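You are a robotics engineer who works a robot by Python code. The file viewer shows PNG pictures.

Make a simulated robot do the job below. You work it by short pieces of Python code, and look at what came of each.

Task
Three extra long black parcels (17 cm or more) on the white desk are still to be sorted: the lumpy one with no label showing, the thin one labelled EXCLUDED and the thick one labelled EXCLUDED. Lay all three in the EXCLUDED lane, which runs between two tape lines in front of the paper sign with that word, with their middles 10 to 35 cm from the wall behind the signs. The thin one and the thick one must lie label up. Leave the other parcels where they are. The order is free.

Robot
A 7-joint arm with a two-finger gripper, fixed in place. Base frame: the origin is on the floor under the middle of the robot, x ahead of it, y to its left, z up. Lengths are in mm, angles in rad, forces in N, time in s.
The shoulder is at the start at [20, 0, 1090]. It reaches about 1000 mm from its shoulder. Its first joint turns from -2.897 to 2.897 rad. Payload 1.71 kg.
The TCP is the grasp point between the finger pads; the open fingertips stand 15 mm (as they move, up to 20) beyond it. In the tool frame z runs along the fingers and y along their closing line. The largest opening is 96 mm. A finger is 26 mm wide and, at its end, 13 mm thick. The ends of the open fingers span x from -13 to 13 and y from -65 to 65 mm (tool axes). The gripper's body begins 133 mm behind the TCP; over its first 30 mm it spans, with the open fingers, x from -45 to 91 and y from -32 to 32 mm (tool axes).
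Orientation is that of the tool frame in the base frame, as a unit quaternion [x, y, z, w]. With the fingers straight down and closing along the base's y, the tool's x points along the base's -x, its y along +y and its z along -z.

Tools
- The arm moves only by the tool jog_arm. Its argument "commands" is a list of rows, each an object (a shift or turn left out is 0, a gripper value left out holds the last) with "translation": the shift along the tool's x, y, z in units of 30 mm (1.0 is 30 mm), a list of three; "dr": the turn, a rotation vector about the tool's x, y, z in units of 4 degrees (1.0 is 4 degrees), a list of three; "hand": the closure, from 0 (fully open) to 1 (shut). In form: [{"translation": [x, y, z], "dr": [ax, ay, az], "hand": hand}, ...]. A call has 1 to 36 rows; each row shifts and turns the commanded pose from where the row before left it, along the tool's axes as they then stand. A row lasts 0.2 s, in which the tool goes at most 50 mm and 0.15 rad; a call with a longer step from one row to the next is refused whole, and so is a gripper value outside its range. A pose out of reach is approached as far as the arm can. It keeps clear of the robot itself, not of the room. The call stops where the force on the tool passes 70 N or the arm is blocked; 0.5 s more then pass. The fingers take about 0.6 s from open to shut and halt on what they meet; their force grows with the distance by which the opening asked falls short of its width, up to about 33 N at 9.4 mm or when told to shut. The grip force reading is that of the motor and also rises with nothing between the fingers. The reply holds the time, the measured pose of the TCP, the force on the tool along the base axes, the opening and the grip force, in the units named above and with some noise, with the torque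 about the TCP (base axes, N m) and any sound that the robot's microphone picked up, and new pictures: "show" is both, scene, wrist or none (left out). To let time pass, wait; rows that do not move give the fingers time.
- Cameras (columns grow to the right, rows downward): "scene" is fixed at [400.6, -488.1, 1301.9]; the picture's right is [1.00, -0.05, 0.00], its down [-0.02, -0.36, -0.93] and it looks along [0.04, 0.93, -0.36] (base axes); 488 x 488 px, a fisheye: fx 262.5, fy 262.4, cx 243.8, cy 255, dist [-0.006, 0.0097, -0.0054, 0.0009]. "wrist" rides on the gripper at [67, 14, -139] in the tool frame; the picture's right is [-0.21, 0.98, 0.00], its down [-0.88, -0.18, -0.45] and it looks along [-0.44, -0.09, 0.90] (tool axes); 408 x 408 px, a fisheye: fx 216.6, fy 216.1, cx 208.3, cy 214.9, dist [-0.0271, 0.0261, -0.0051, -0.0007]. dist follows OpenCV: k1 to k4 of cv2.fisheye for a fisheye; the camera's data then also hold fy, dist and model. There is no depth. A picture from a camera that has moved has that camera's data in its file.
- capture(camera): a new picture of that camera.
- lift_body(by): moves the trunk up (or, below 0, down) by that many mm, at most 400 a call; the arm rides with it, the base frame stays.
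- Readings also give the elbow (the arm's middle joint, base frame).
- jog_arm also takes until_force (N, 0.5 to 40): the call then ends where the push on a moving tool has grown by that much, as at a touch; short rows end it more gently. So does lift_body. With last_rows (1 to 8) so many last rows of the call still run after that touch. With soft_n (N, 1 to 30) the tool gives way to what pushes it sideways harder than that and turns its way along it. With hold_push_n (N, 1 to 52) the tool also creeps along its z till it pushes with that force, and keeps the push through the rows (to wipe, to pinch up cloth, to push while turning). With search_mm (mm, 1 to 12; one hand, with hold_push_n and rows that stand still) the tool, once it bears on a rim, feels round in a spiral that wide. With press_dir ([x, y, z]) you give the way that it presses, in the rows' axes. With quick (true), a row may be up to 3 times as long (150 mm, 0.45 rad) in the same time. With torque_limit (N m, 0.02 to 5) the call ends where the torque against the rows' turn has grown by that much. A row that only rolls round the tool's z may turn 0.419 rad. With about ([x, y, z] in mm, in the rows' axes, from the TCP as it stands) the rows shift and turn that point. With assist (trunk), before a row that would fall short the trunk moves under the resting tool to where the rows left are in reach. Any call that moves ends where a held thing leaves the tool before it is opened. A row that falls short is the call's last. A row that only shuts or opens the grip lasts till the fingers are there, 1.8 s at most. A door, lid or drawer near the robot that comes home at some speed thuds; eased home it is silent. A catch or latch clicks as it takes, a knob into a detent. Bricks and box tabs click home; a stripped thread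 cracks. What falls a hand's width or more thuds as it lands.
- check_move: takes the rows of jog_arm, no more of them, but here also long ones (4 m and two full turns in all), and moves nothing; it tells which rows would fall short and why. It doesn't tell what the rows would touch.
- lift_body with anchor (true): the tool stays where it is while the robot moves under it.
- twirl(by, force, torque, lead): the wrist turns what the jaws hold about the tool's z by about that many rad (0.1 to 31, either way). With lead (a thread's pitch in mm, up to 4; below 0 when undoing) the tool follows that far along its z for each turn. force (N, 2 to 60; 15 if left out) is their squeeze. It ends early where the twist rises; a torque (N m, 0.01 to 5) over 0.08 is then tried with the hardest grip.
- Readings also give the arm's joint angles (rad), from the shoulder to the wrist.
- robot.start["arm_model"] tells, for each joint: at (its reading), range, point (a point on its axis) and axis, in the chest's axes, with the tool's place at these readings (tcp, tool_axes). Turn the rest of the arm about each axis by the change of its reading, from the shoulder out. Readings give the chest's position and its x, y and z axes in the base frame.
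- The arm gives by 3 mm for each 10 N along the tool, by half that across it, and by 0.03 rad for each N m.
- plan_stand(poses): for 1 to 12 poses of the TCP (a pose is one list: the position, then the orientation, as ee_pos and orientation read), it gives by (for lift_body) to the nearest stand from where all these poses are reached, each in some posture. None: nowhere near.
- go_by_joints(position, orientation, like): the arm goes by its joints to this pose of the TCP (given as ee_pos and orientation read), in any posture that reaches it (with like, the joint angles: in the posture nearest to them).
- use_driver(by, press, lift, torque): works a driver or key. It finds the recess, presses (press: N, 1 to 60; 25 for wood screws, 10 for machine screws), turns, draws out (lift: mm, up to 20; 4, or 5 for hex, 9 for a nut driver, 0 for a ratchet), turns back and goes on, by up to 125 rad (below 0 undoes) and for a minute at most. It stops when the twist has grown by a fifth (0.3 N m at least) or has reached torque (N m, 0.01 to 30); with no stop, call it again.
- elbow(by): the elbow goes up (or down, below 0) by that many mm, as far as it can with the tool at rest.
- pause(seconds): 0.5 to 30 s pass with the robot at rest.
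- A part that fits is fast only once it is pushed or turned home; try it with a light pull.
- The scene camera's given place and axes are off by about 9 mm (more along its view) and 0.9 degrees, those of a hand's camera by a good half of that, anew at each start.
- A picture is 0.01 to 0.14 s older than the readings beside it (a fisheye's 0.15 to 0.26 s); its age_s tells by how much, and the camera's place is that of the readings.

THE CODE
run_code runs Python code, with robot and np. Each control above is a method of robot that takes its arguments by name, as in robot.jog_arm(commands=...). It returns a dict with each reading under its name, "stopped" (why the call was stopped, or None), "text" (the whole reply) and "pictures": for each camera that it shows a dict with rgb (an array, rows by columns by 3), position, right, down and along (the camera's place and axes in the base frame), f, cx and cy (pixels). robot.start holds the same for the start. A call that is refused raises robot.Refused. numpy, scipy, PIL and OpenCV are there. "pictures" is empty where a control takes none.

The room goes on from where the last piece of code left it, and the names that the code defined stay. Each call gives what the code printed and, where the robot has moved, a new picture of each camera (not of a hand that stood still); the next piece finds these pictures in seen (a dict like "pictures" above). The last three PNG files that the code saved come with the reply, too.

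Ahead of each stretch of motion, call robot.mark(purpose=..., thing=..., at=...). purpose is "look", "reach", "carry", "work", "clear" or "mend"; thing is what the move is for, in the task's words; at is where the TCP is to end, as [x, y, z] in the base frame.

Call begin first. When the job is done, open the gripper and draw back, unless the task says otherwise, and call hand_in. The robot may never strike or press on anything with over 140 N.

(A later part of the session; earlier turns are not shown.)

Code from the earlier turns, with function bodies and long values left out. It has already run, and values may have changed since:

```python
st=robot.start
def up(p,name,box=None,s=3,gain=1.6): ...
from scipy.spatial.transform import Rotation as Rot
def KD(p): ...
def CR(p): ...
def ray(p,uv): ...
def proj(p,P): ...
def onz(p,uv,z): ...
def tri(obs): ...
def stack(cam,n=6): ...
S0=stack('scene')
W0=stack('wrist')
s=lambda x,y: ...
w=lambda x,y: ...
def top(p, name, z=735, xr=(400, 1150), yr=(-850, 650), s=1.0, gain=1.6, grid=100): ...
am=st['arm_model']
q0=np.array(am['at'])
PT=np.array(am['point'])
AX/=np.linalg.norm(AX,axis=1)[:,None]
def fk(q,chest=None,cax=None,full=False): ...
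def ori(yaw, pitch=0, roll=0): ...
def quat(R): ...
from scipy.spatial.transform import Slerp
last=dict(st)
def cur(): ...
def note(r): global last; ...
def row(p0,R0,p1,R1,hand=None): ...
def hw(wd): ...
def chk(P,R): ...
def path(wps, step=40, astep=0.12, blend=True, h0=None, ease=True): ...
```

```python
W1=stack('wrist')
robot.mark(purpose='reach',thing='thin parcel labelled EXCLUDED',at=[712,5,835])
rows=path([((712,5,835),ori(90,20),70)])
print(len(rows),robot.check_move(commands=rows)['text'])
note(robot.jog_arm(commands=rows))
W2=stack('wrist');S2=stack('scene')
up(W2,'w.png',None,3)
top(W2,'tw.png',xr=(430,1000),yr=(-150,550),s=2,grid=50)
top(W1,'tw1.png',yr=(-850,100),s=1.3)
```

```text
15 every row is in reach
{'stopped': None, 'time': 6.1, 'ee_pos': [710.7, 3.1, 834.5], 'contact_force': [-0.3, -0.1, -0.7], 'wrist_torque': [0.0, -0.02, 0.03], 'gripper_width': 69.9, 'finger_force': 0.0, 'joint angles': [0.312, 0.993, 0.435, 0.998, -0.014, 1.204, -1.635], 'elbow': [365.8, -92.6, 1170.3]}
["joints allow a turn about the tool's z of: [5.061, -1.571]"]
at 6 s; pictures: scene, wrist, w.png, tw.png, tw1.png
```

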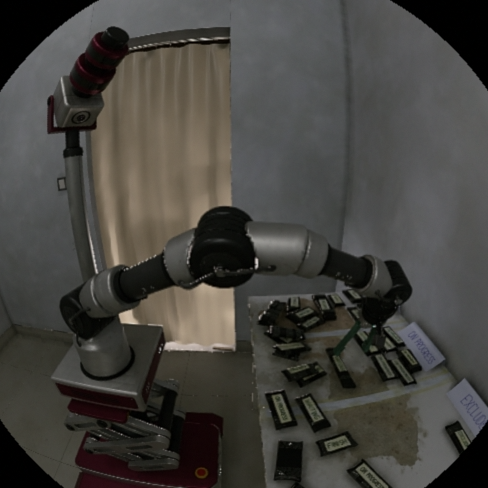

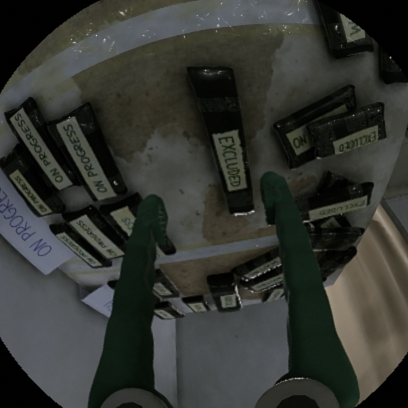

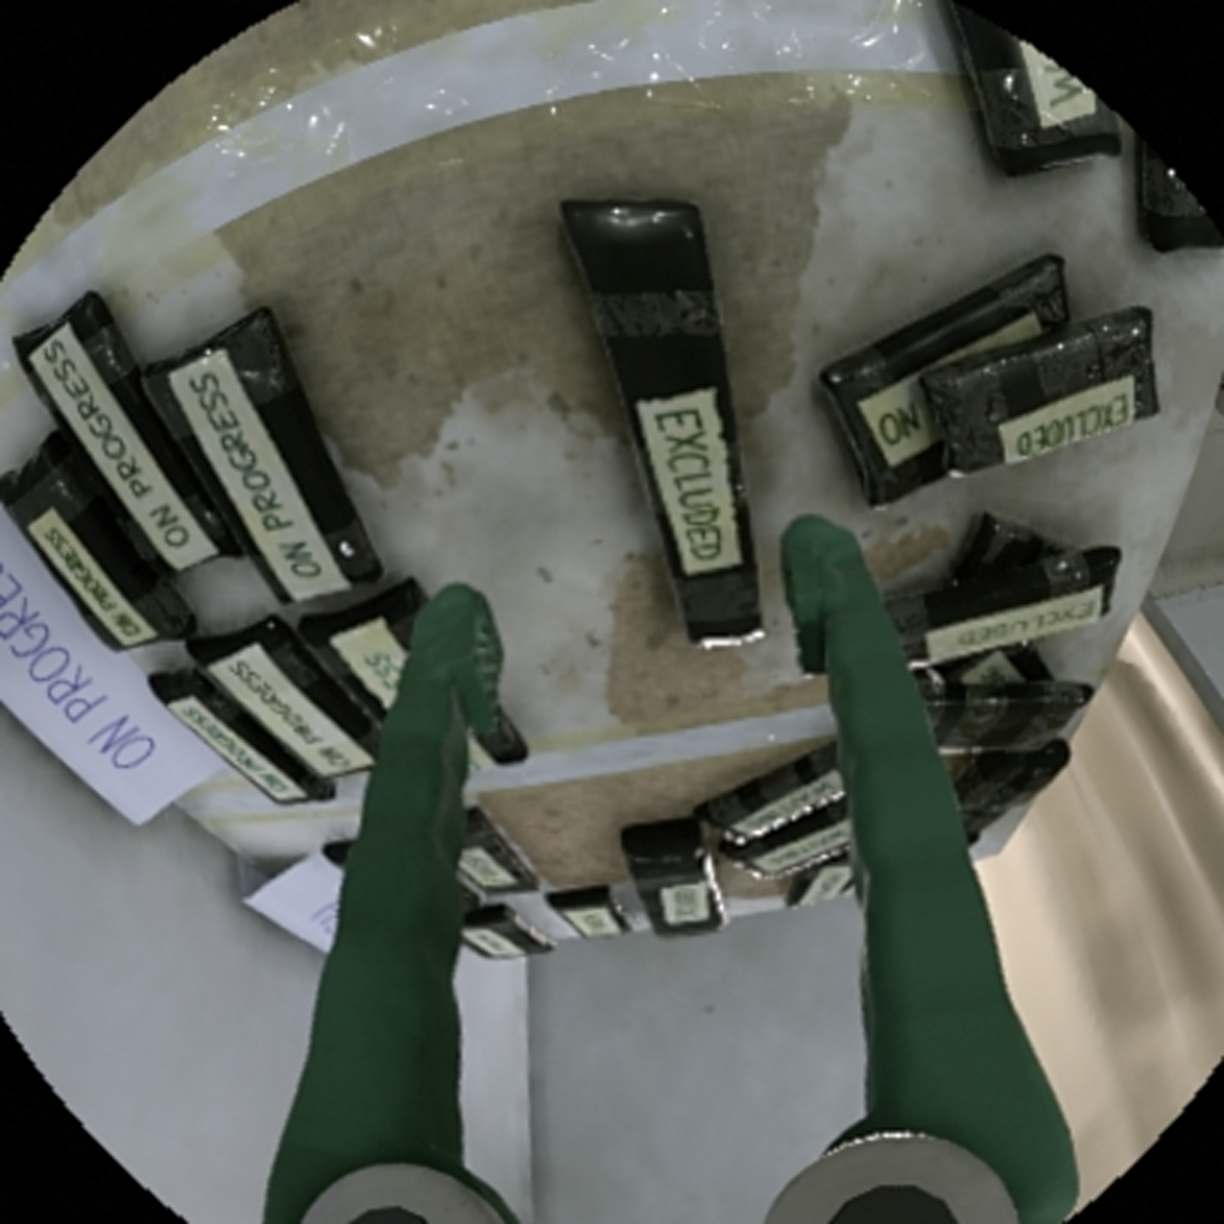

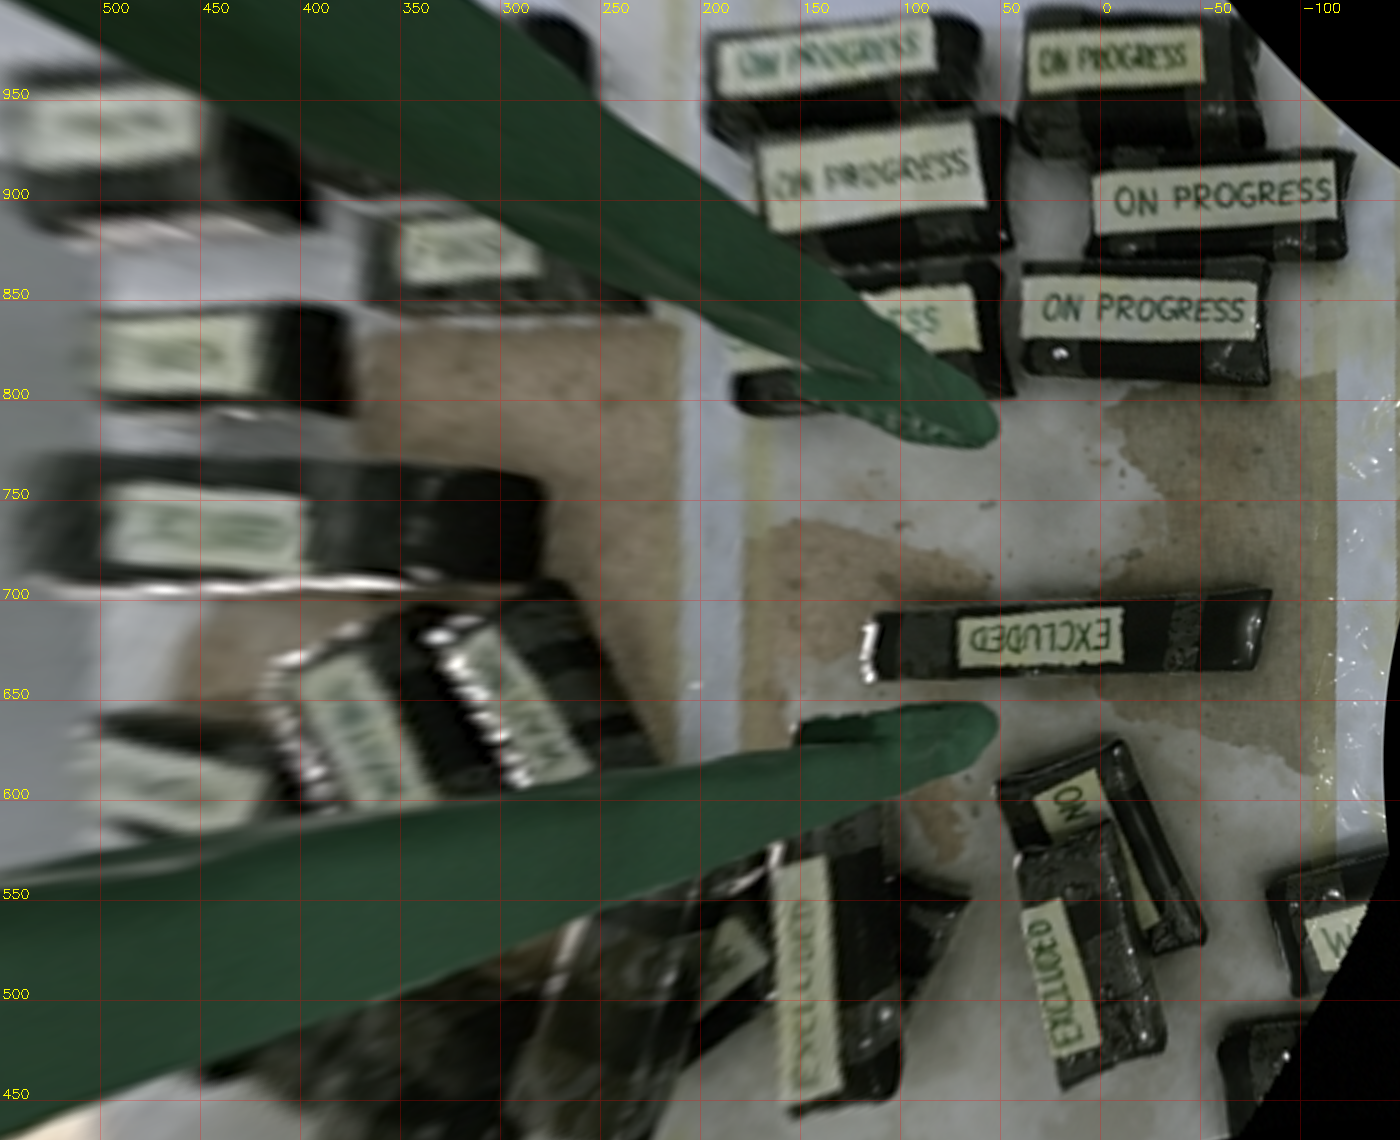

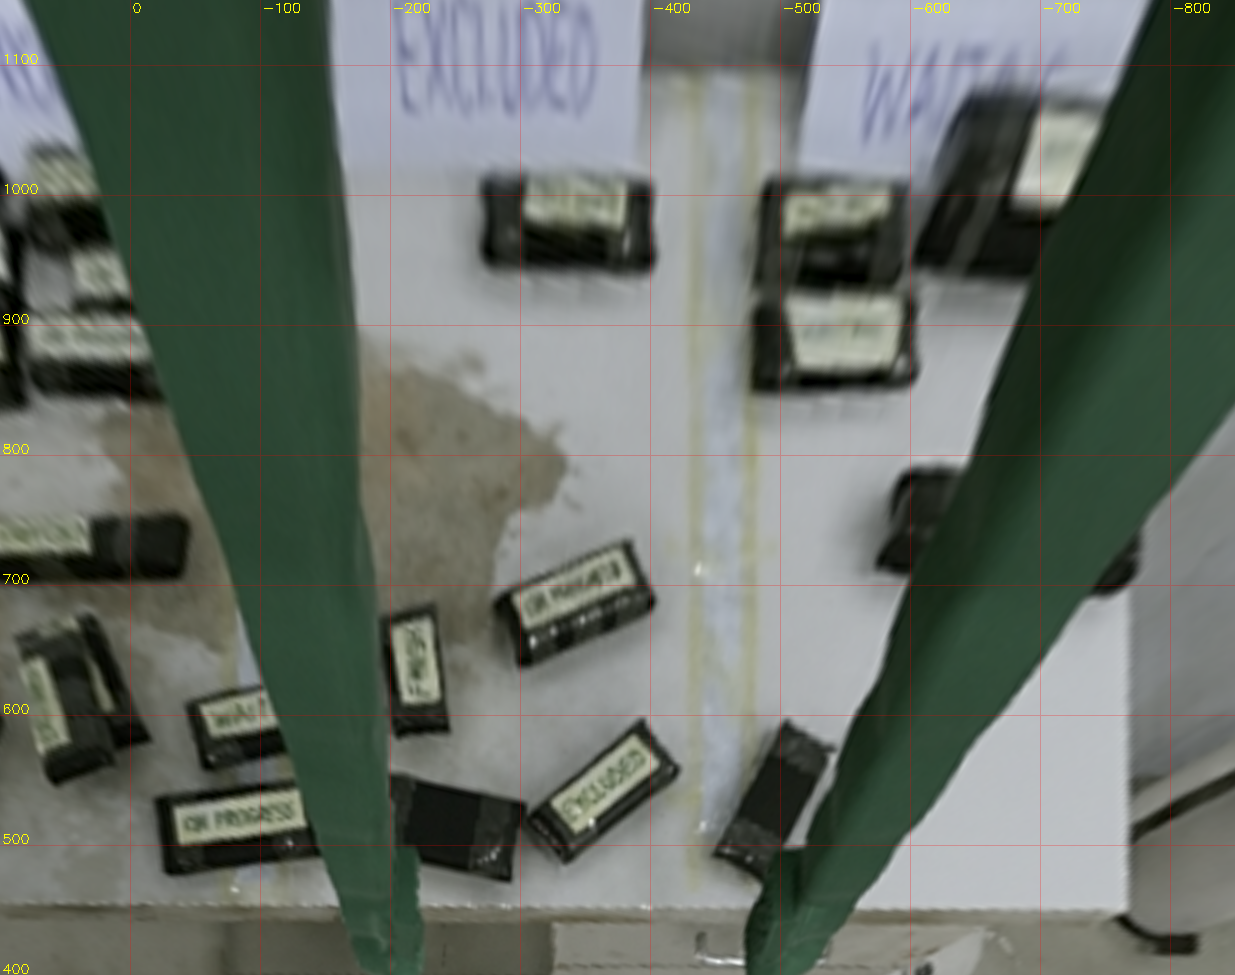

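```python
def tv(p,c,r,s,x1,y1,z=735): return proj(p,[x1-r/s,y1-c/s,z])
fs=lambda c,r:('S0',tv(S0,c,r,1.3,1150,650))
f0=lambda c,r:('W0',tv(W0,c,r,1,1150,650))
f1=lambda c,r:('W1',tv(W1,c,r,1.3,1150,100))
f2=lambda c,r:('W2',tv(W2,c,r,2,1000,550))
PIC=dict(S0=S0,W0=W0,W1=W1,W2=W2)
pts={'thinlabel':[fs(777,564),f0(596,430),f2(1040,640)],
'staintip':[fs(827,440),f0(634,340),f1(98,425),f2(1103,410)],
'thin_c1':[fs(916,543),f1(188,517),f2(1270,590)],
'thin_c2':[fs(912,590),f1(184,577),f2(1256,670)],
'lab_stack':[fs(782,738),f0(601,560),f1(42,703),f2(1058,980)],
'lab_stack2':[fs(647,742),f0(494,570),f2(808,978)],
'op1':[fs(838,376),f2(1140,308)],
'op2':[fs(680,298),f0(520,222),f2(872,176)],
'staincorner':[fs(556,378),f0(418,293),f2(678,325)],
'staincorner2':[fs(612,508),f0(465,392),f2(775,520)],
'finish':[fs(1129,681),f0(872,520),f1(417,661)],
'op3':[f0(990,469),f1(575,590)],
'ex1':[f0(1018,614),f1(607,782)],
'staintipR':[fs(1281,478),f0(987,366),f1(567,466)],
'cornerON':[fs(878,745),f0(673,578),f1(150,740),f2(1205,940)],
'thicklabel':[fs(327,487),f2(207,527)],
'fin2':[fs(278,398),f2(180,358)],
'ex0':[f0(992,184),f1(577,203)],
}
for k,o in pts.items():
    X,e=tri([(PIC[n],uv) for n,uv in o]);print(k,X.round(0),np.round(e,1))
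    o2=[(PIC[n],uv) for n,uv in o if n[0]=='W']
    if len(o2)>1: X,e=tri(o2);print('     wrist only',X.round(0),np.round(e,1))
up(S2,'s.png',(300,290,420,400),8,gain=2.2)
print(W2['position'])
```

```text
thinlabel [685.  12. 776.] [7.6 9.4 7.9]
     wrist only [682.  14. 772.] [7.6 7.6]
staintip [788.  -4. 757.] [7.2 5.2 6.1 7.9]
     wrist only [780.  -7. 762.] [3.7 4.4 7.9]
thin_c1 [703. -84. 776.] [5.4 9.2 5.3]
     wrist only [700. -83. 776.] [6.9 6.9]
thin_c2 [671. -77. 770.] [ 7.1 10.3  5.8]
     wrist only [667. -76. 769.] [7.4 7.4]
lab_stack [556.  -2. 791.] [8.2 7.6 6.7 9.7]
     wrist only [553.  -2. 791.] [ 5.2  5.6 10.4]
lab_stack2 [554.  97. 784.] [9.9 9.9 7.3]
     wrist only [547. 101. 780.] [6.3 6.3]
op1 [813. -42. 788.] [4. 4.]
op2 [913. 117. 741.] [2.1 5.  7.1]
     wrist only [910. 115. 742.] [6. 6.]
staincorner [847. 217. 739.] [ 8.3  6.5 10.1]
     wrist only [839. 214. 741.] [7.3 7.3]
staincorner2 [744. 162. 747.] [ 7.1  7.3 10.1]
     wrist only [741. 163. 744.] [8. 8.]
finish [ 618. -227.  755.] [1.1 2.6 2.2]
     wrist only [ 598. -232.  777.] [0.9 0.9]
op3 [ 638. -339.  785.] [0.7 0.7]
     wrist only [ 638. -339.  785.] [0.7 0.7]
ex1 [ 503. -361.  795.] [1.3 1.3]
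     wrist only [ 503. -361.  795.] [1.3 1.3]
staintipR [ 776. -337.  744.] [1.  1.3 1.7]
     wrist only [ 761. -336.  757.] [0.5 0.5]
cornerON [556. -52. 769.] [10.8  8.3  7.6  9.7]
     wrist only [551. -51. 769.] [ 5.5  5.1 10.6]
thicklabel [728. 294. 797.] [5.4 5.4]
fin2 [803. 360. 776.] [6.5 6.5]
ex0 [ 888. -340.  788.] [0.5 0.5]
     wrist only [ 888. -340.  788.] [0.5 0.5]
[ 696.1 -107.   942.7]
at 6 s; pictures: s.png
```

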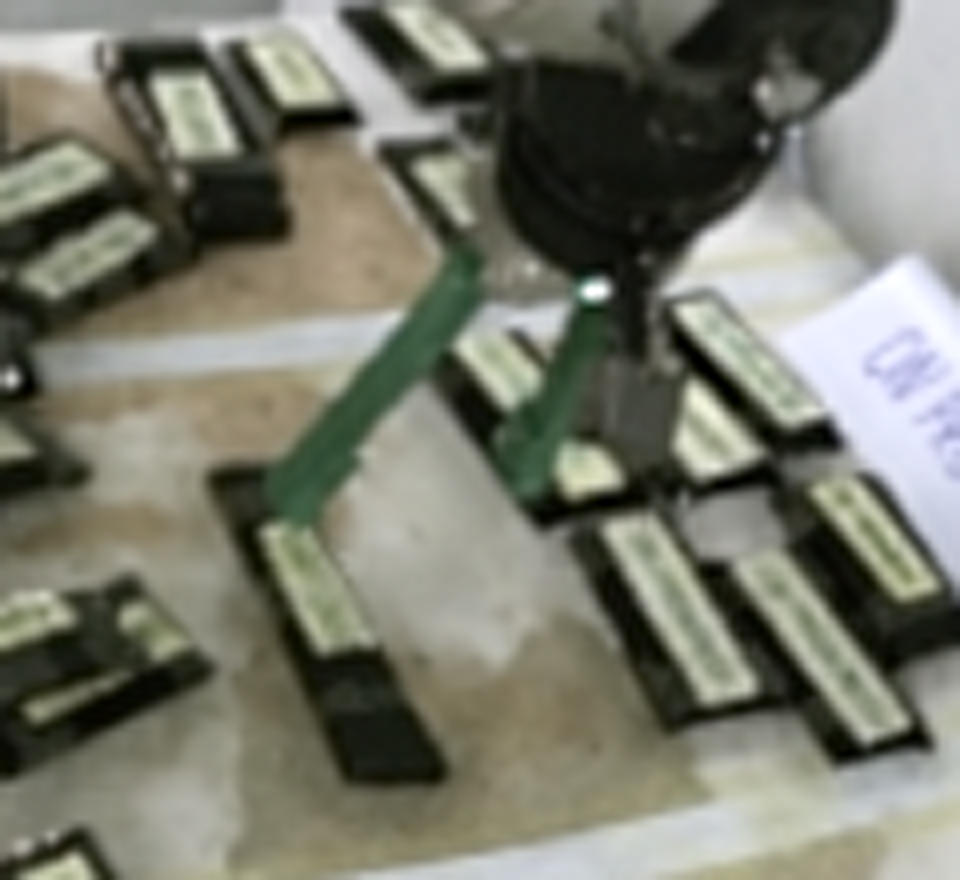

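```python
from scipy.optimize import least_squares
def corr(p,x):
    q=dict(p);C=CR(p);U,_,V=np.linalg.svd(C);C=U@V
    q['position']=np.array(p['position'])+C@x[:3];C=C@Rot.from_rotvec(np.radians(x[3:6])).as_matrix()
    q['right'],q['down'],q['along']=C.T;return q
desk={'staintip','staincorner','staincorner2','staintipR'}
p2,R2=cur()
known=[('S0',(300+290/8-.5,290+520/8-.5),p2+R2@[0,41,15]),('S0',(300+527/8-.5,290+495/8-.5),p2+R2@[0,-41,15]),
       ('S0',(177,477),np.array([342.3,-339.3-54,1051])),('S0',(189,389),np.array([342.3,-339.3+54,1051]))]
def bundle(verbose=True,zfix=None):
    names=[n for n in PIC if n[0]=='W'];keys=list(pts)
    X0=np.array([tri([(PIC[n],uv) for n,uv in pts[k]])[0] for k in keys])
    nb=13+6*len(names)
    def cams(x):
        c={n:corr(PIC[n],x[:6]+x[13+6*i:19+6*i]) for i,n in enumerate(names)}
        for n in PIC:
            if n[0]=='S':c[n]=corr(PIC[n],x[6:12])
        return c
    ob={n:[(i,uv) for i,k in enumerate(keys) for m,uv in pts[k] if m==n] for n in PIC}
    def res(x):
        c=cams(x);X=x[nb:].reshape(-1,3)
        r=[x[:3]/3.5,x[3:6]/.35,x[6:9]/[5,5,9],x[9:12]/.6]
        for i in range(len(names)): r.append(x[13+6*i:19+6*i]/[1,1,1,.2,.2,.2])
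        for n,o in ob.items():
            if o: r.append(((proj(c[n],X[[i for i,_ in o]])-np.array([uv for _,uv in o]))/.6).ravel())
        r.append(np.array([(X[i,2]-x[12])/.5 for i,k in enumerate(keys) if k in desk]))
        for n,uv,P in known: r.append((proj(c[n],P)-uv)/(1.2 if P[0]>500 else 3))
        if zfix: r.append([(x[12]-zfix)/1.])
        return np.concatenate(r)
    x0=np.r_[np.zeros(12),750,np.zeros(6*len(names)),X0.ravel()]
    so=least_squares(res,x0,loss='soft_l1',f_scale=2);x=so.x
    cov=np.linalg.inv(so.jac.T@so.jac);sd=np.sqrt(np.diag(cov))
    print('wrist',x[:6].round(2),'scene',x[6:12].round(2),'desk',x[12].round(1),sd[12].round(1),'cost',so.cost)
    print(x[13:nb].reshape(-1,6).round(2))
    c=cams(x);X=x[nb:].reshape(-1,3)
    if verbose:
        for i,k in enumerate(keys): print(k,X[i].round(1),[np.linalg.norm(proj(c[n],X[i])-uv).round(1) for n,uv in pts[k]])
    return x,c,dict(zip(keys,X))
xb,CAM,XP=bundle()
```

```text
wrist [-0.42  8.23  5.13 -0.07 -0.19 -0.24] scene [-1.24 -2.3   0.38 -0.13 -0.45 -0.06] desk 756.5 4.4 cost 23.203725749500165
[[ 0.27  0.02  0.47  0.07  0.01  0.04]
 [-0.25 -0.26  0.13  0.08 -0.06 -0.15]
 [-0.06  0.71 -0.25 -0.18 -0.01  0.02]]
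thinlabel [686.6  14.6 776.7] [np.float64(0.2), np.float64(0.1), np.float64(0.0)]
staintip [790.5  -1.1 756.5] [np.float64(0.2), np.float64(1.1), np.float64(0.7), np.float64(0.6)]
thin_c1 [707.2 -78.5 770.5] [np.float64(0.3), np.float64(0.2), np.float64(0.0)]
thin_c2 [673.  -72.  766.1] [np.float64(0.8), np.float64(0.3), np.float64(0.1)]
lab_stack [560.3  -1.2 789.9] [np.float64(0.4), np.float64(0.3), np.float64(0.6), np.float64(0.2)]
lab_stack2 [555.9  99.5 783.9] [np.float64(0.5), np.float64(0.4), np.float64(0.1)]
op1 [824.5 -24.6 773.6] [np.float64(0.2), np.float64(0.1)]
op2 [879.   86.9 774.4] [np.float64(0.4), np.float64(0.4), np.float64(0.3)]
staincorner [830.8 196.2 756.5] [np.float64(0.7), np.float64(0.5), np.float64(0.5)]
staincorner2 [739.8 151.8 756.4] [np.float64(1.2), np.float64(0.5), np.float64(0.8)]
finish [ 606.4 -235.7  775.5] [np.float64(0.1), np.float64(0.4), np.float64(0.4)]
op3 [ 649.2 -342.5  780.9] [np.float64(0.3), np.float64(0.3)]
ex1 [ 514.3 -364.8  790. ] [np.float64(0.7), np.float64(0.5)]
staintipR [ 765.9 -338.5  756.6] [np.float64(0.4), np.float64(0.6), np.float64(0.2)]
cornerON [558.4 -50.4 768.1] [np.float64(1.1), np.float64(0.3), np.float64(0.5), np.float64(0.2)]
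thicklabel [729.1 309.8 794.2] [np.float64(0.3), np.float64(0.2)]
fin2 [803.  372.  775.9] [np.float64(0.1), np.float64(0.1)]
ex0 [ 900.6 -343.   783.9] [np.float64(0.0), np.float64(0.0)]
at 6 s; pictures: none, as the robot has not moved
```

```python
top(CAM['W2'],'tw.png',z=770,xr=(580,800),yr=(-130,170),s=4,grid=50)
top(CAM['W0'],'tw0.png',z=757,xr=(420,1120),yr=(-600,0),s=1.8,grid=50)
top(CAM['S0'],'ts.png',z=757,xr=(420,1120),yr=(-450,550),s=1.4,grid=50)
```

```text
at 6 s; pictures: tw.png, tw0.png, ts.png
```

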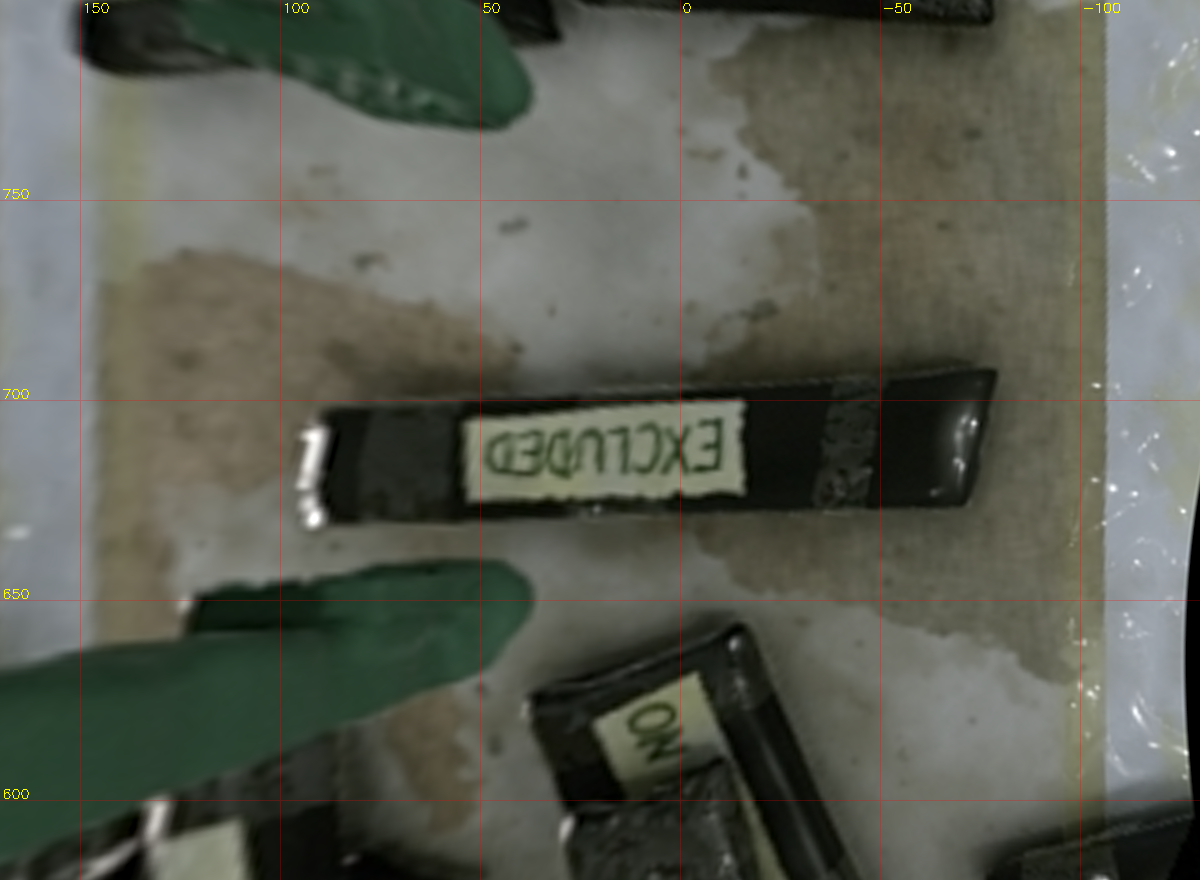

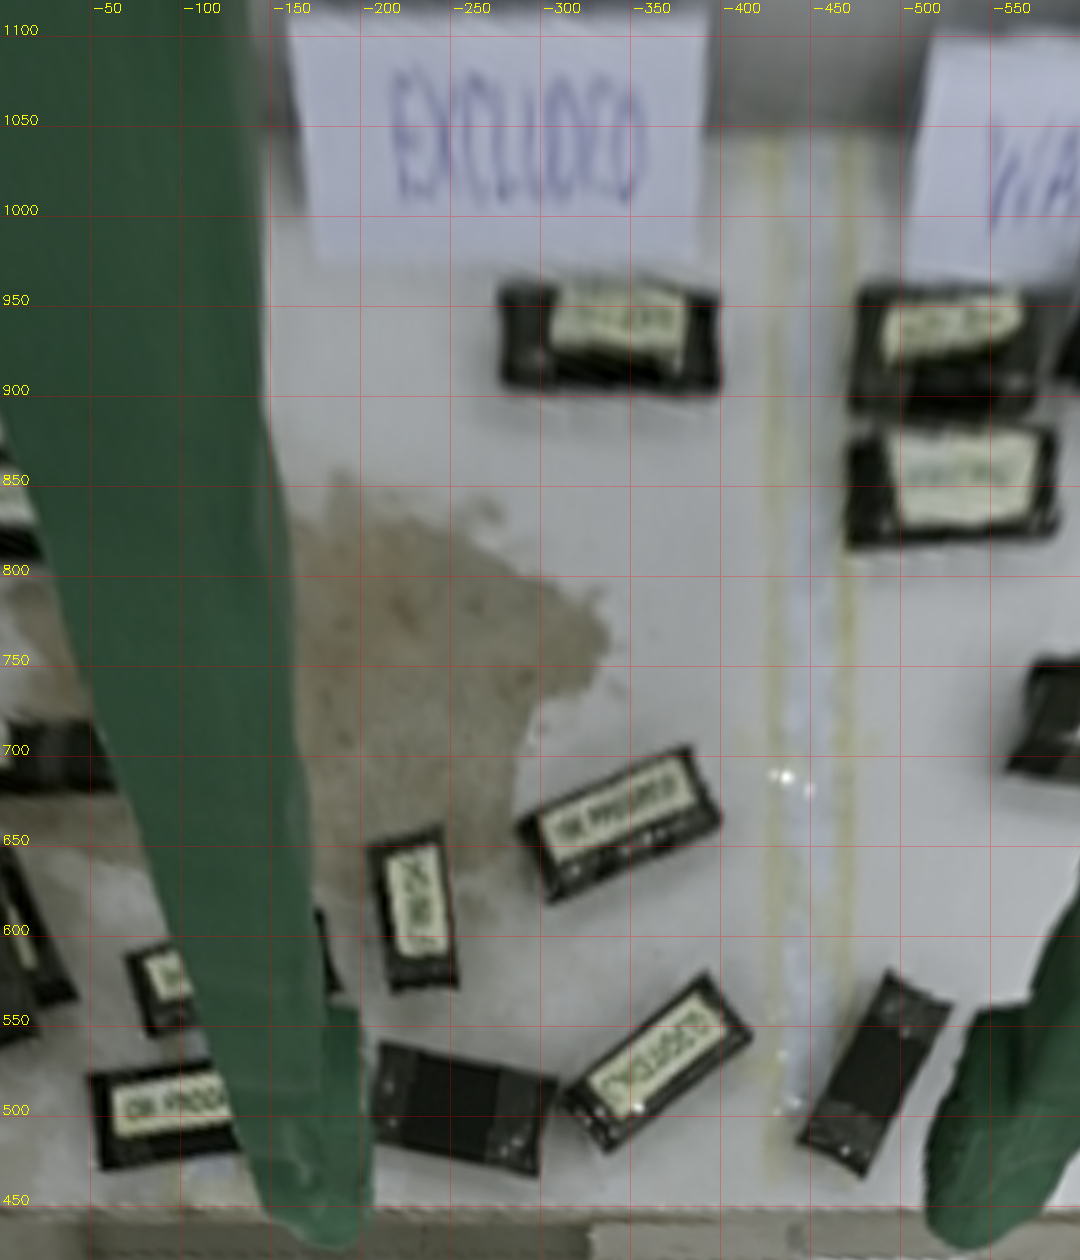

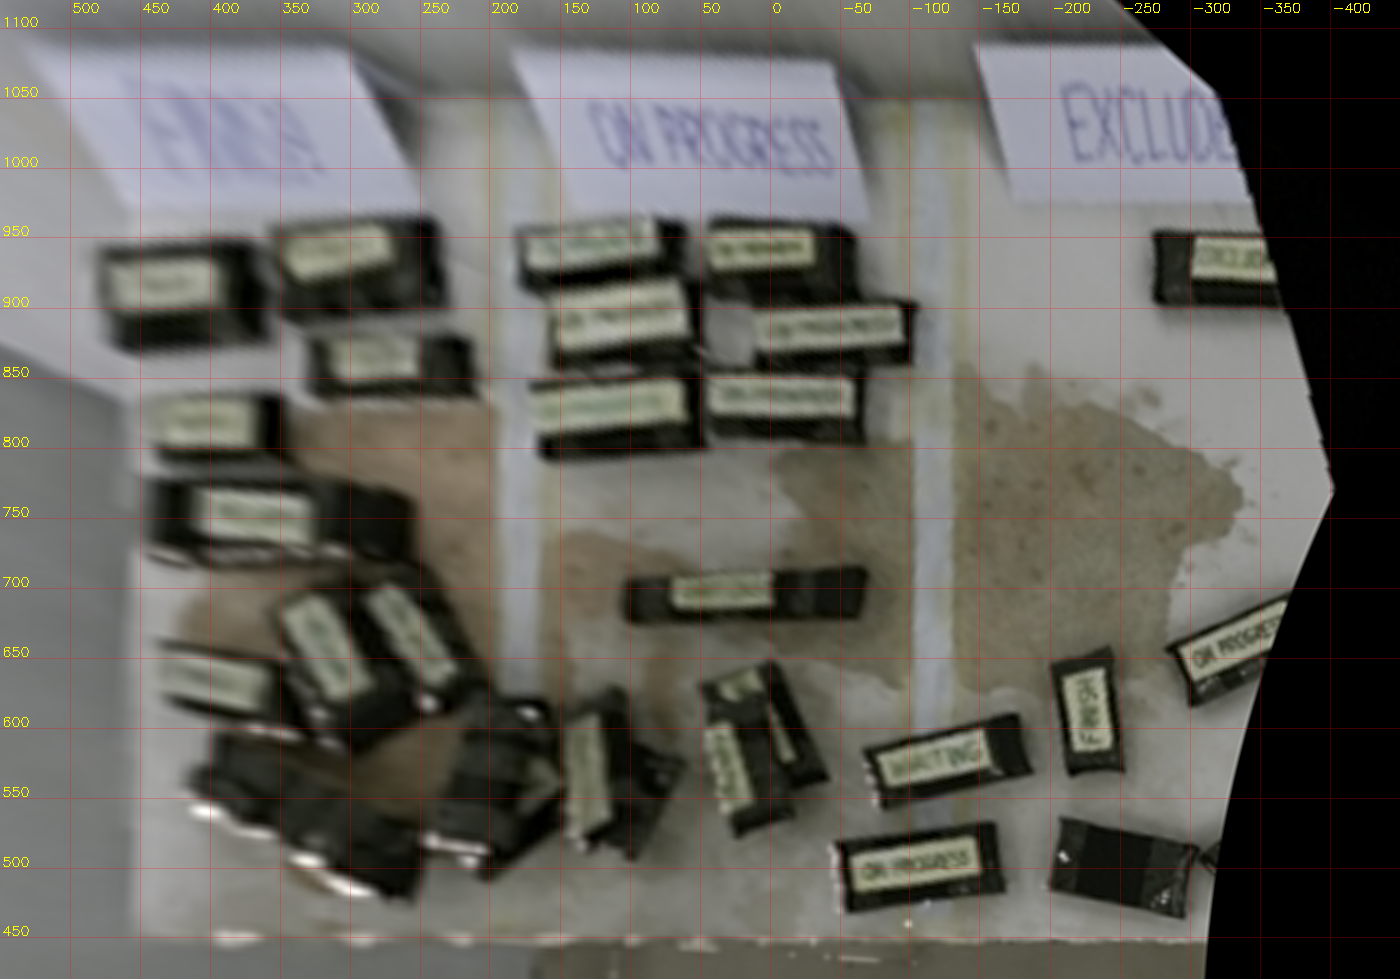

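```python
robot.mark(purpose='reach',thing='thin parcel labelled EXCLUDED',at=[687,5,777])
rows=path([((687,5,801),ori(92.4,30),52)],step=22,astep=.08)
print(len(rows),robot.check_move(commands=rows)['text'])
note(robot.jog_arm(commands=rows));print(last['chest position'])
W3=stack('wrist');S3=stack('scene');P3=cur()
up(W3,'w.png',None,3)
top(corr(W3,xb[:6]),'tw.png',z=770,xr=(580,800),yr=(-130,170),s=4,grid=50)
up(S3,'s.png',(300,310,420,420),8,gain=2.2)
```

```text
4 every row is in reach
{'stopped': None, 'time': 7.3, 'ee_pos': [688.0, 5.8, 801.1], 'contact_force': [-0.5, -0.2, 0.0], 'wrist_torque': [-0.01, -0.02, 0.0], 'gripper_width': 52.1, 'finger_force': 0.0, 'joint angles': [0.436, 1.038, 0.534, 1.119, 0.073, 1.129, -1.78], 'elbow': [360.0, -135.6, 1155.2]}
["joints allow a turn about the tool's z of: [5.236, -1.571]"]
[16.7, 1.1, 978.6]
at 7 s; pictures: scene, wrist, w.png, tw.png, s.png
```

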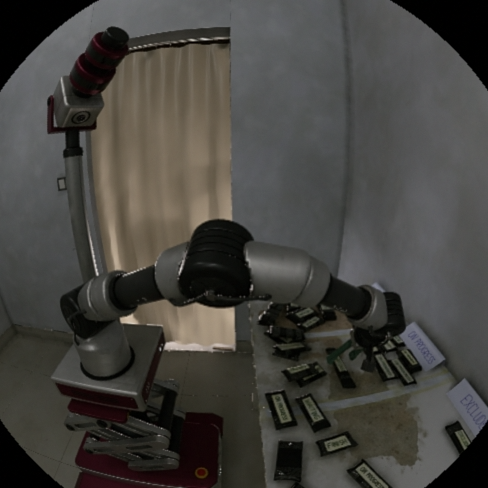

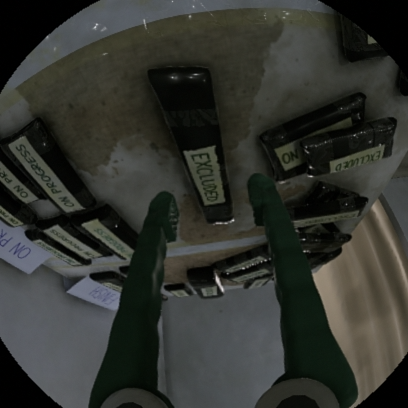

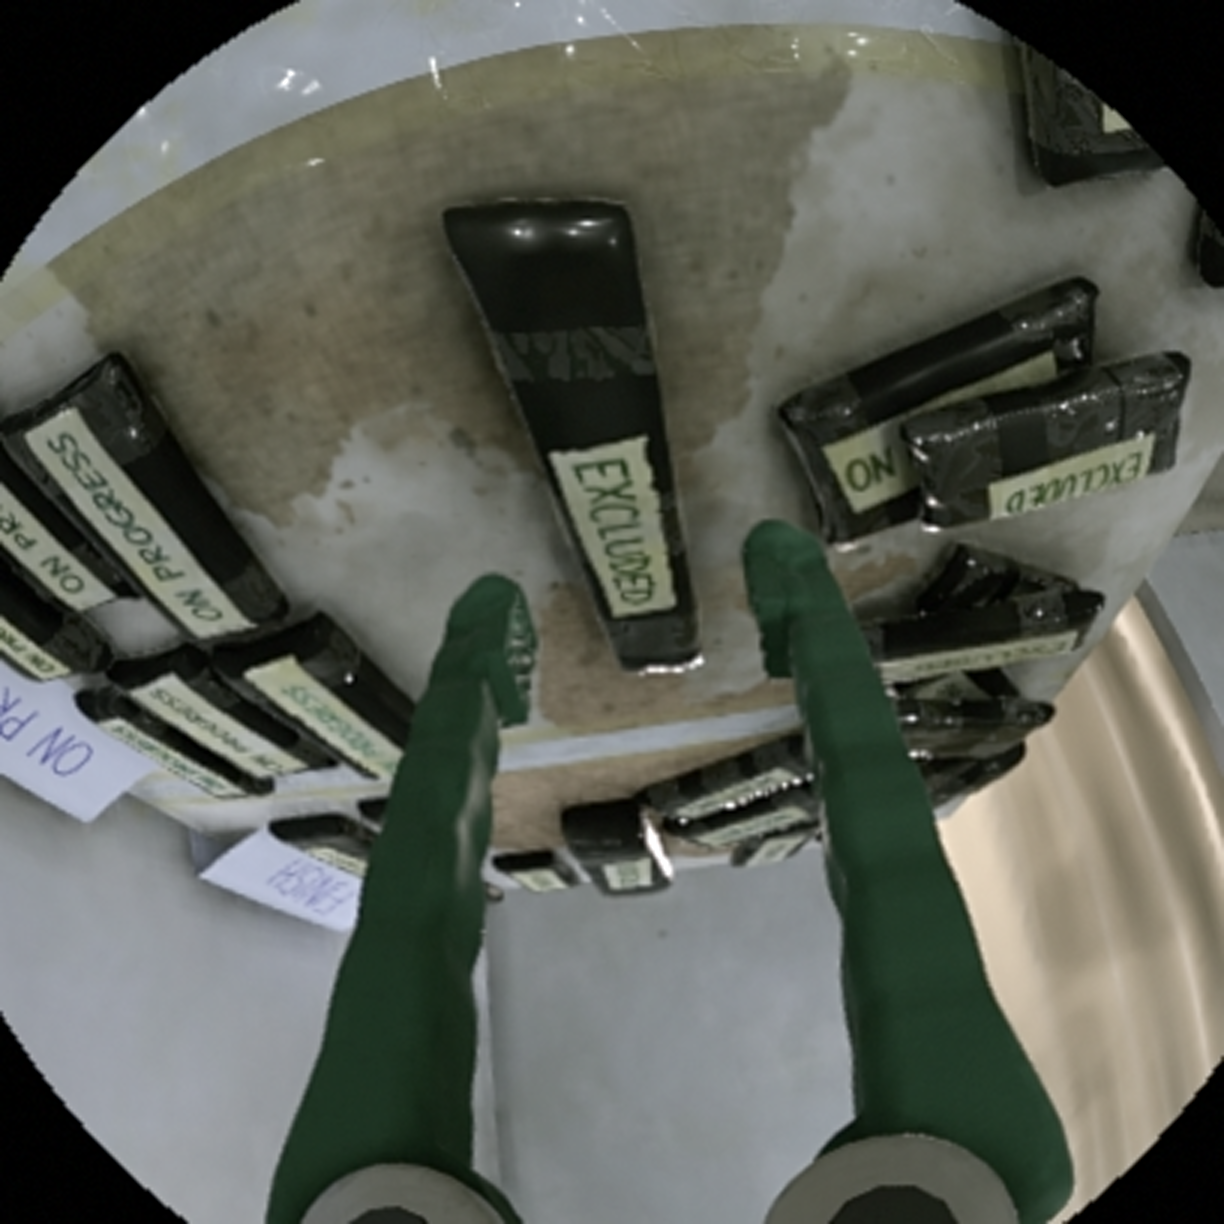

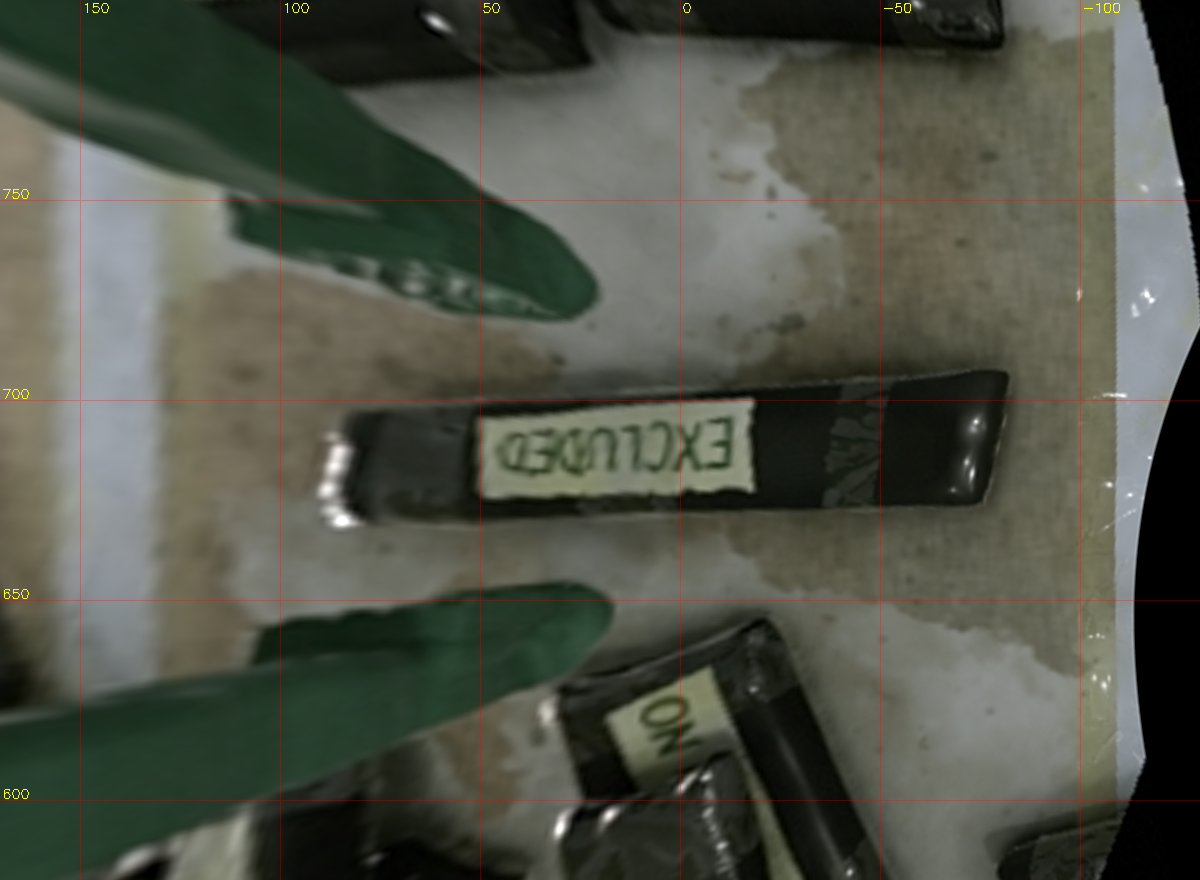

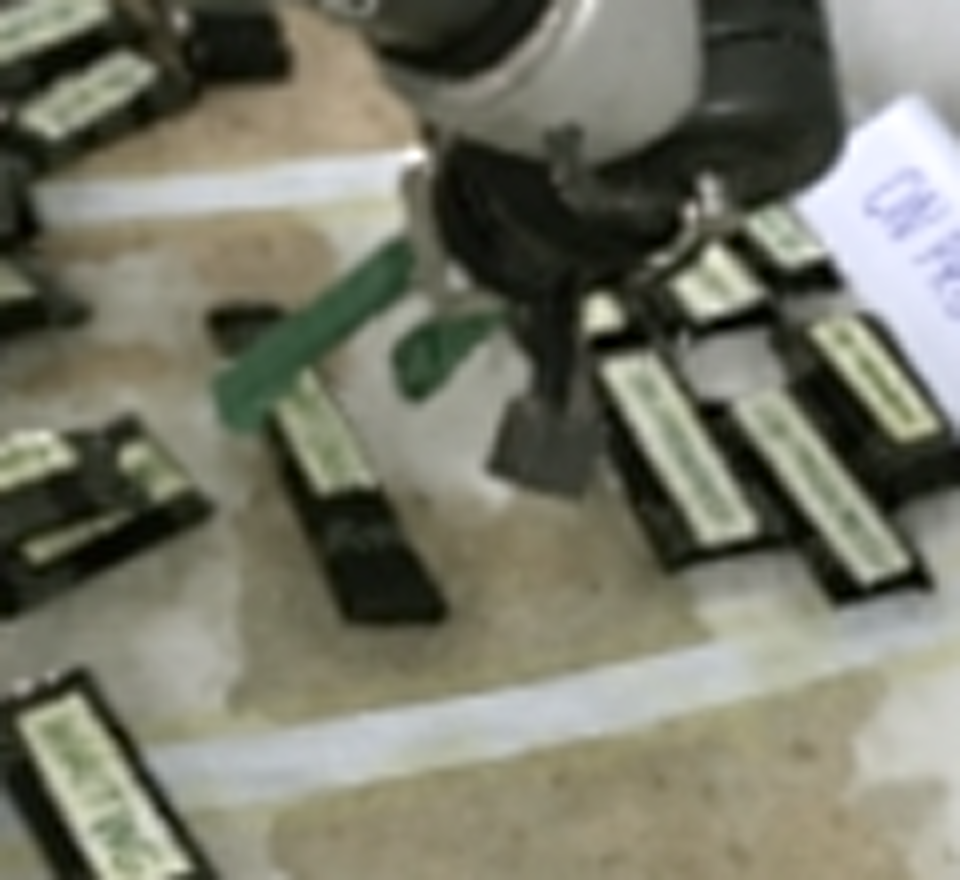

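```python
def brow(R,d,hand=None):
    r={'translation':(R.T@np.array(d,float)/30).tolist()}
    if hand is not None:r['hand']=hand
    return r
p,R=cur()
rows=[brow(R,[-.2,-.3,-5])]*5+[brow(R,[0,0,-2.5])]*6+[brow(R,[0,0,2.5])]
note(robot.jog_arm(commands=rows,until_force=3,last_rows=1))
W4=stack('wrist',3);up(W4,'w.png',None,3)
```

```text
{'stopped': None, 'time': 10.2, 'ee_pos': [687.8, 4.1, 771.6], 'contact_force': [0.2, -0.5, -0.3], 'wrist_torque': [-0.04, 0.02, 0.01], 'gripper_width': 52.1, 'finger_force': 0.1, 'joint angles': [0.438, 1.077, 0.529, 1.127, 0.065, 1.089, -1.799], 'elbow': [361.8, -139.2, 1140.9]}
["joints allow a turn about the tool's z of: [5.236, -1.571]", 'a touch in row 10; it went on from row 12']
at 10 s; pictures: scene, wrist, w.png
```

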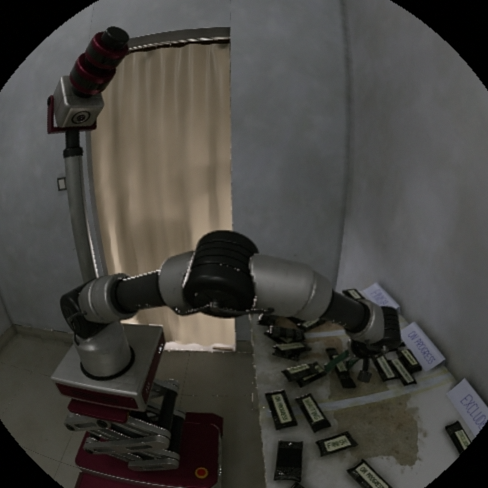

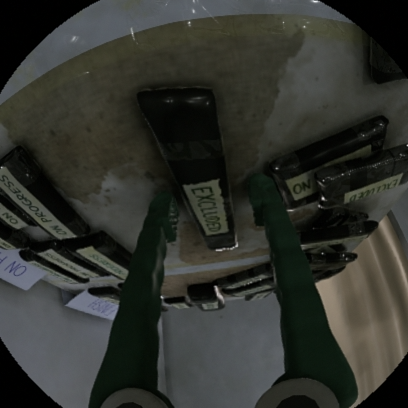

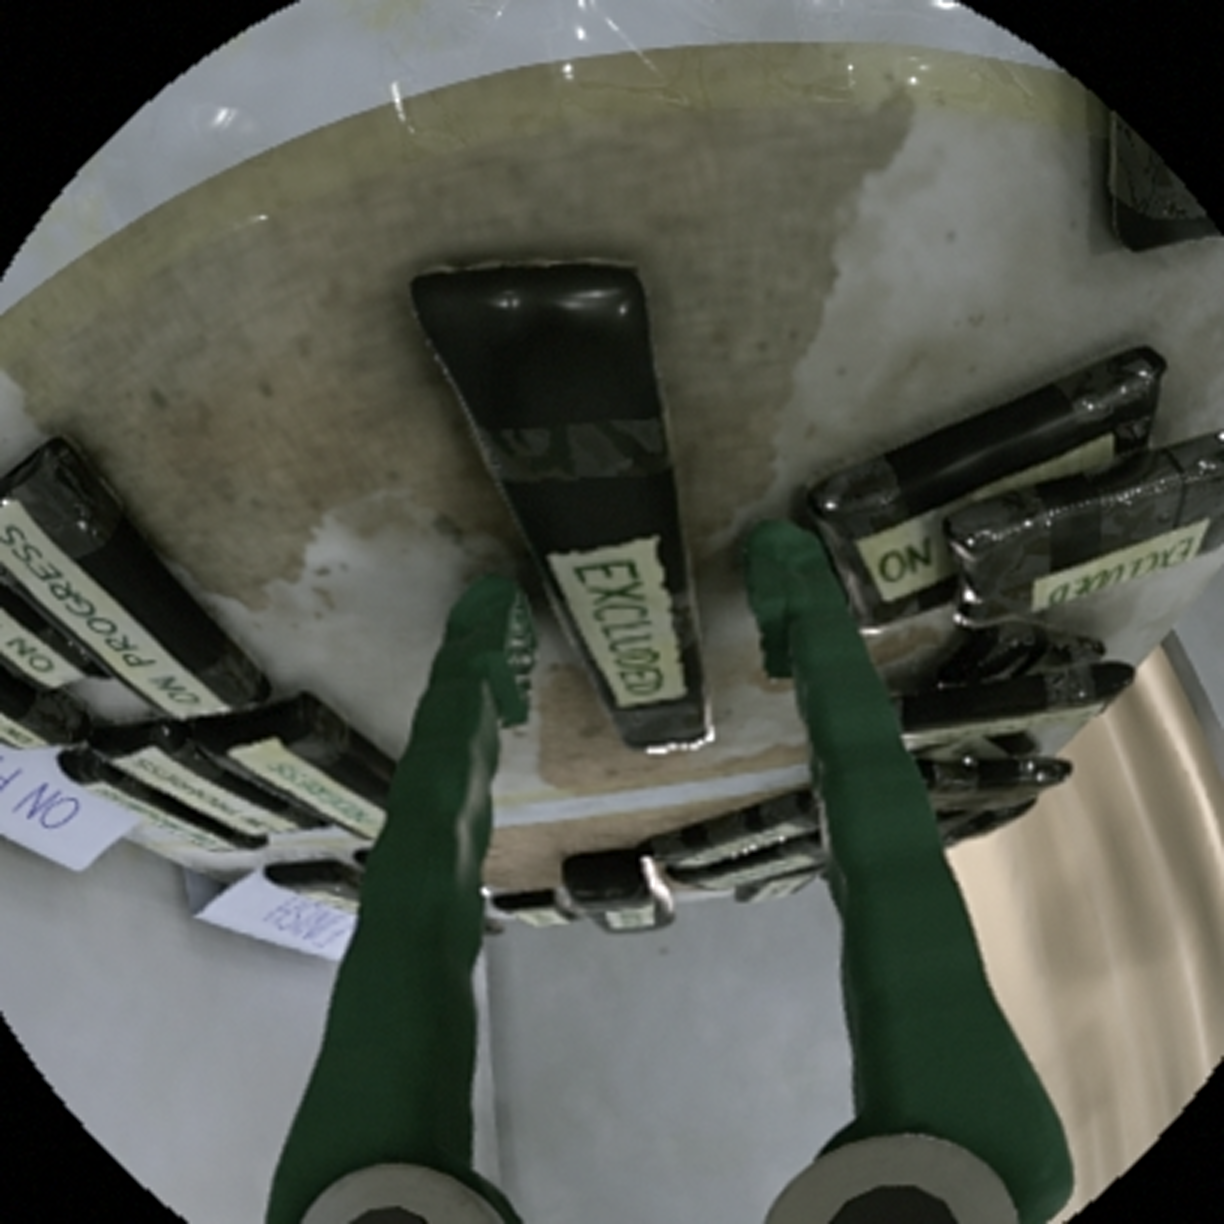

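```python
note(robot.jog_arm(commands=[{'hand':hw(19)}]))
G1=cur()
W5=stack('wrist',3);up(W5,'w.png',None,3)
f3=lambda c,r:('W3',tv(corr(W3,xb[:6]),c,r,4,800,170,770))
f2b=lambda c,r:('W2',tv(CAM['W2'],c,r,4,800,170,770))
u3=lambda n,c,r:(n,np.array([(c+.5)/3-.5,(r+.5)/3-.5]))
PIC.update(W3=W3,W4=W4)
pts.update({'l1':[f2b(745,400),f3(753,398),u3('W4',550,556)],'l2':[f2b(745,494),f3(753,491),u3('W4',659,537)],'l3':[f2b(465,421),f3(478,419),u3('W4',620,707)],'l4':[f2b(468,502),f3(482,498),u3('W4',686,697)],
'd1':[f2b(972,133),f3(990,157),u3('W4',265,390)],'d2':[f2b(762,311),f3(790,322),u3('W4',437,497)],'d3':[f2b(742,172),f3(772,193)],'d4':[f2b(516,349),f3(558,360)]})
desk|={'d1','d2','d3','d4'}
xb,CAM,XP=bundle(zfix=750)
```

```text
{'stopped': None, 'time': 10.7, 'ee_pos': [687.2, 3.5, 773.8], 'contact_force': [0.1, 0.1, -0.2], 'wrist_torque': [0.01, -0.03, 0.0], 'gripper_width': 32.3, 'finger_force': 33.0, 'joint angles': [0.436, 1.075, 0.527, 1.126, 0.065, 1.093, -1.798], 'elbow': [361.8, -139.2, 1140.9]}
['mean force: [-0.26, -0.13, -0.03]', "joints allow a turn about the tool's z of: [5.236, -1.571]"]
wrist [-0.79  9.61  7.24  0.09 -0.15 -0.44] scene [-1.18 -3.05  0.08 -0.28 -0.53 -0.16] desk 750.1 1.0 cost 164.12732959805953
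[[ 0.26  0.    0.33  0.05  0.07  0.01]
 [-0.15 -0.33  0.13  0.12 -0.03 -0.17]
 [-0.71 -0.03  0.73 -0.13 -0.11 -0.  ]
 [-0.53  1.02  0.48 -0.15 -0.05  0.24]
 [ 1.16 -0.1  -1.49  0.14  0.06 -0.21]]
thinlabel [688.1  17.5 772.7] [np.float64(0.2), np.float64(0.2), np.float64(0.0)]
staintip [794.4   3.2 750.1] [np.float64(0.0), np.float64(1.0), np.float64(0.7), np.float64(0.5)]
thin_c1 [709.1 -76.5 766.6] [np.float64(0.2), np.float64(0.2), np.float64(0.1)]
thin_c2 [674.5 -70.1 762.3] [np.float64(0.8), np.float64(0.3), np.float64(0.1)]
lab_stack [561.    0.8 786.4] [np.float64(0.5), np.float64(0.3), np.float64(0.6), np.float64(0.2)]
lab_stack2 [556.3 102.2 779.9] [np.float64(0.5), np.float64(0.4), np.float64(0.1)]
op1 [827.7 -21.7 769.8] [np.float64(0.3), np.float64(0.1)]
op2 [885.   93.8 767.8] [np.float64(0.5), np.float64(0.6), np.float64(0.4)]
staincorner [834.7 203.7 750.1] [np.float64(0.7), np.float64(0.4), np.float64(0.5)]
staincorner2 [742.1 158.1 750. ] [np.float64(1.0), np.float64(0.4), np.float64(0.6)]
finish [ 608.1 -234.6  771.9] [np.float64(0.1), np.float64(0.4), np.float64(0.4)]
op3 [ 651.9 -341.7  776.8] [np.float64(0.3), np.float64(0.3)]
ex1 [ 516.2 -364.6  786.8] [np.float64(0.7), np.float64(0.5)]
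staintipR [ 771.2 -337.2  750.1] [np.float64(0.4), np.float64(0.6), np.float64(0.2)]
cornerON [559.2 -48.8 764.6] [np.float64(1.1), np.float64(0.3), np.float64(0.5), np.float64(0.1)]
thicklabel [730.2 314.3 789.9] [np.float64(0.3), np.float64(0.2)]
fin2 [804.5 377.1 771.4] [np.float64(0.1), np.float64(0.0)]
ex0 [ 905.9 -341.2  778.3] [np.float64(0.1), np.float64(0.1)]
l1 [701.4 -17.7 774.5] [np.float64(0.3), np.float64(0.5), np.float64(0.3)]
l2 [678.8 -17.4 773.9] [np.float64(0.1), np.float64(0.3), np.float64(0.2)]
l3 [696.3  49.2 774.6] [np.float64(0.2), np.float64(0.7), np.float64(0.4)]
l4 [677.1  47.8 775.1] [np.float64(0.3), np.float64(0.8), np.float64(0.4)]
d1 [775.  -67.9 750. ] [np.float64(1.0), np.float64(0.8), np.float64(29.3)]
d2 [727.4 -11.5 749.9] [np.float64(1.2), np.float64(1.8), np.float64(7.9)]
d3 [764.8  -5.  750.1] [np.float64(0.3), np.float64(0.3)]
d4 [716.   57.1 750.1] [np.float64(0.5), np.float64(0.5)]
at 11 s; pictures: scene, wrist, w.png
```

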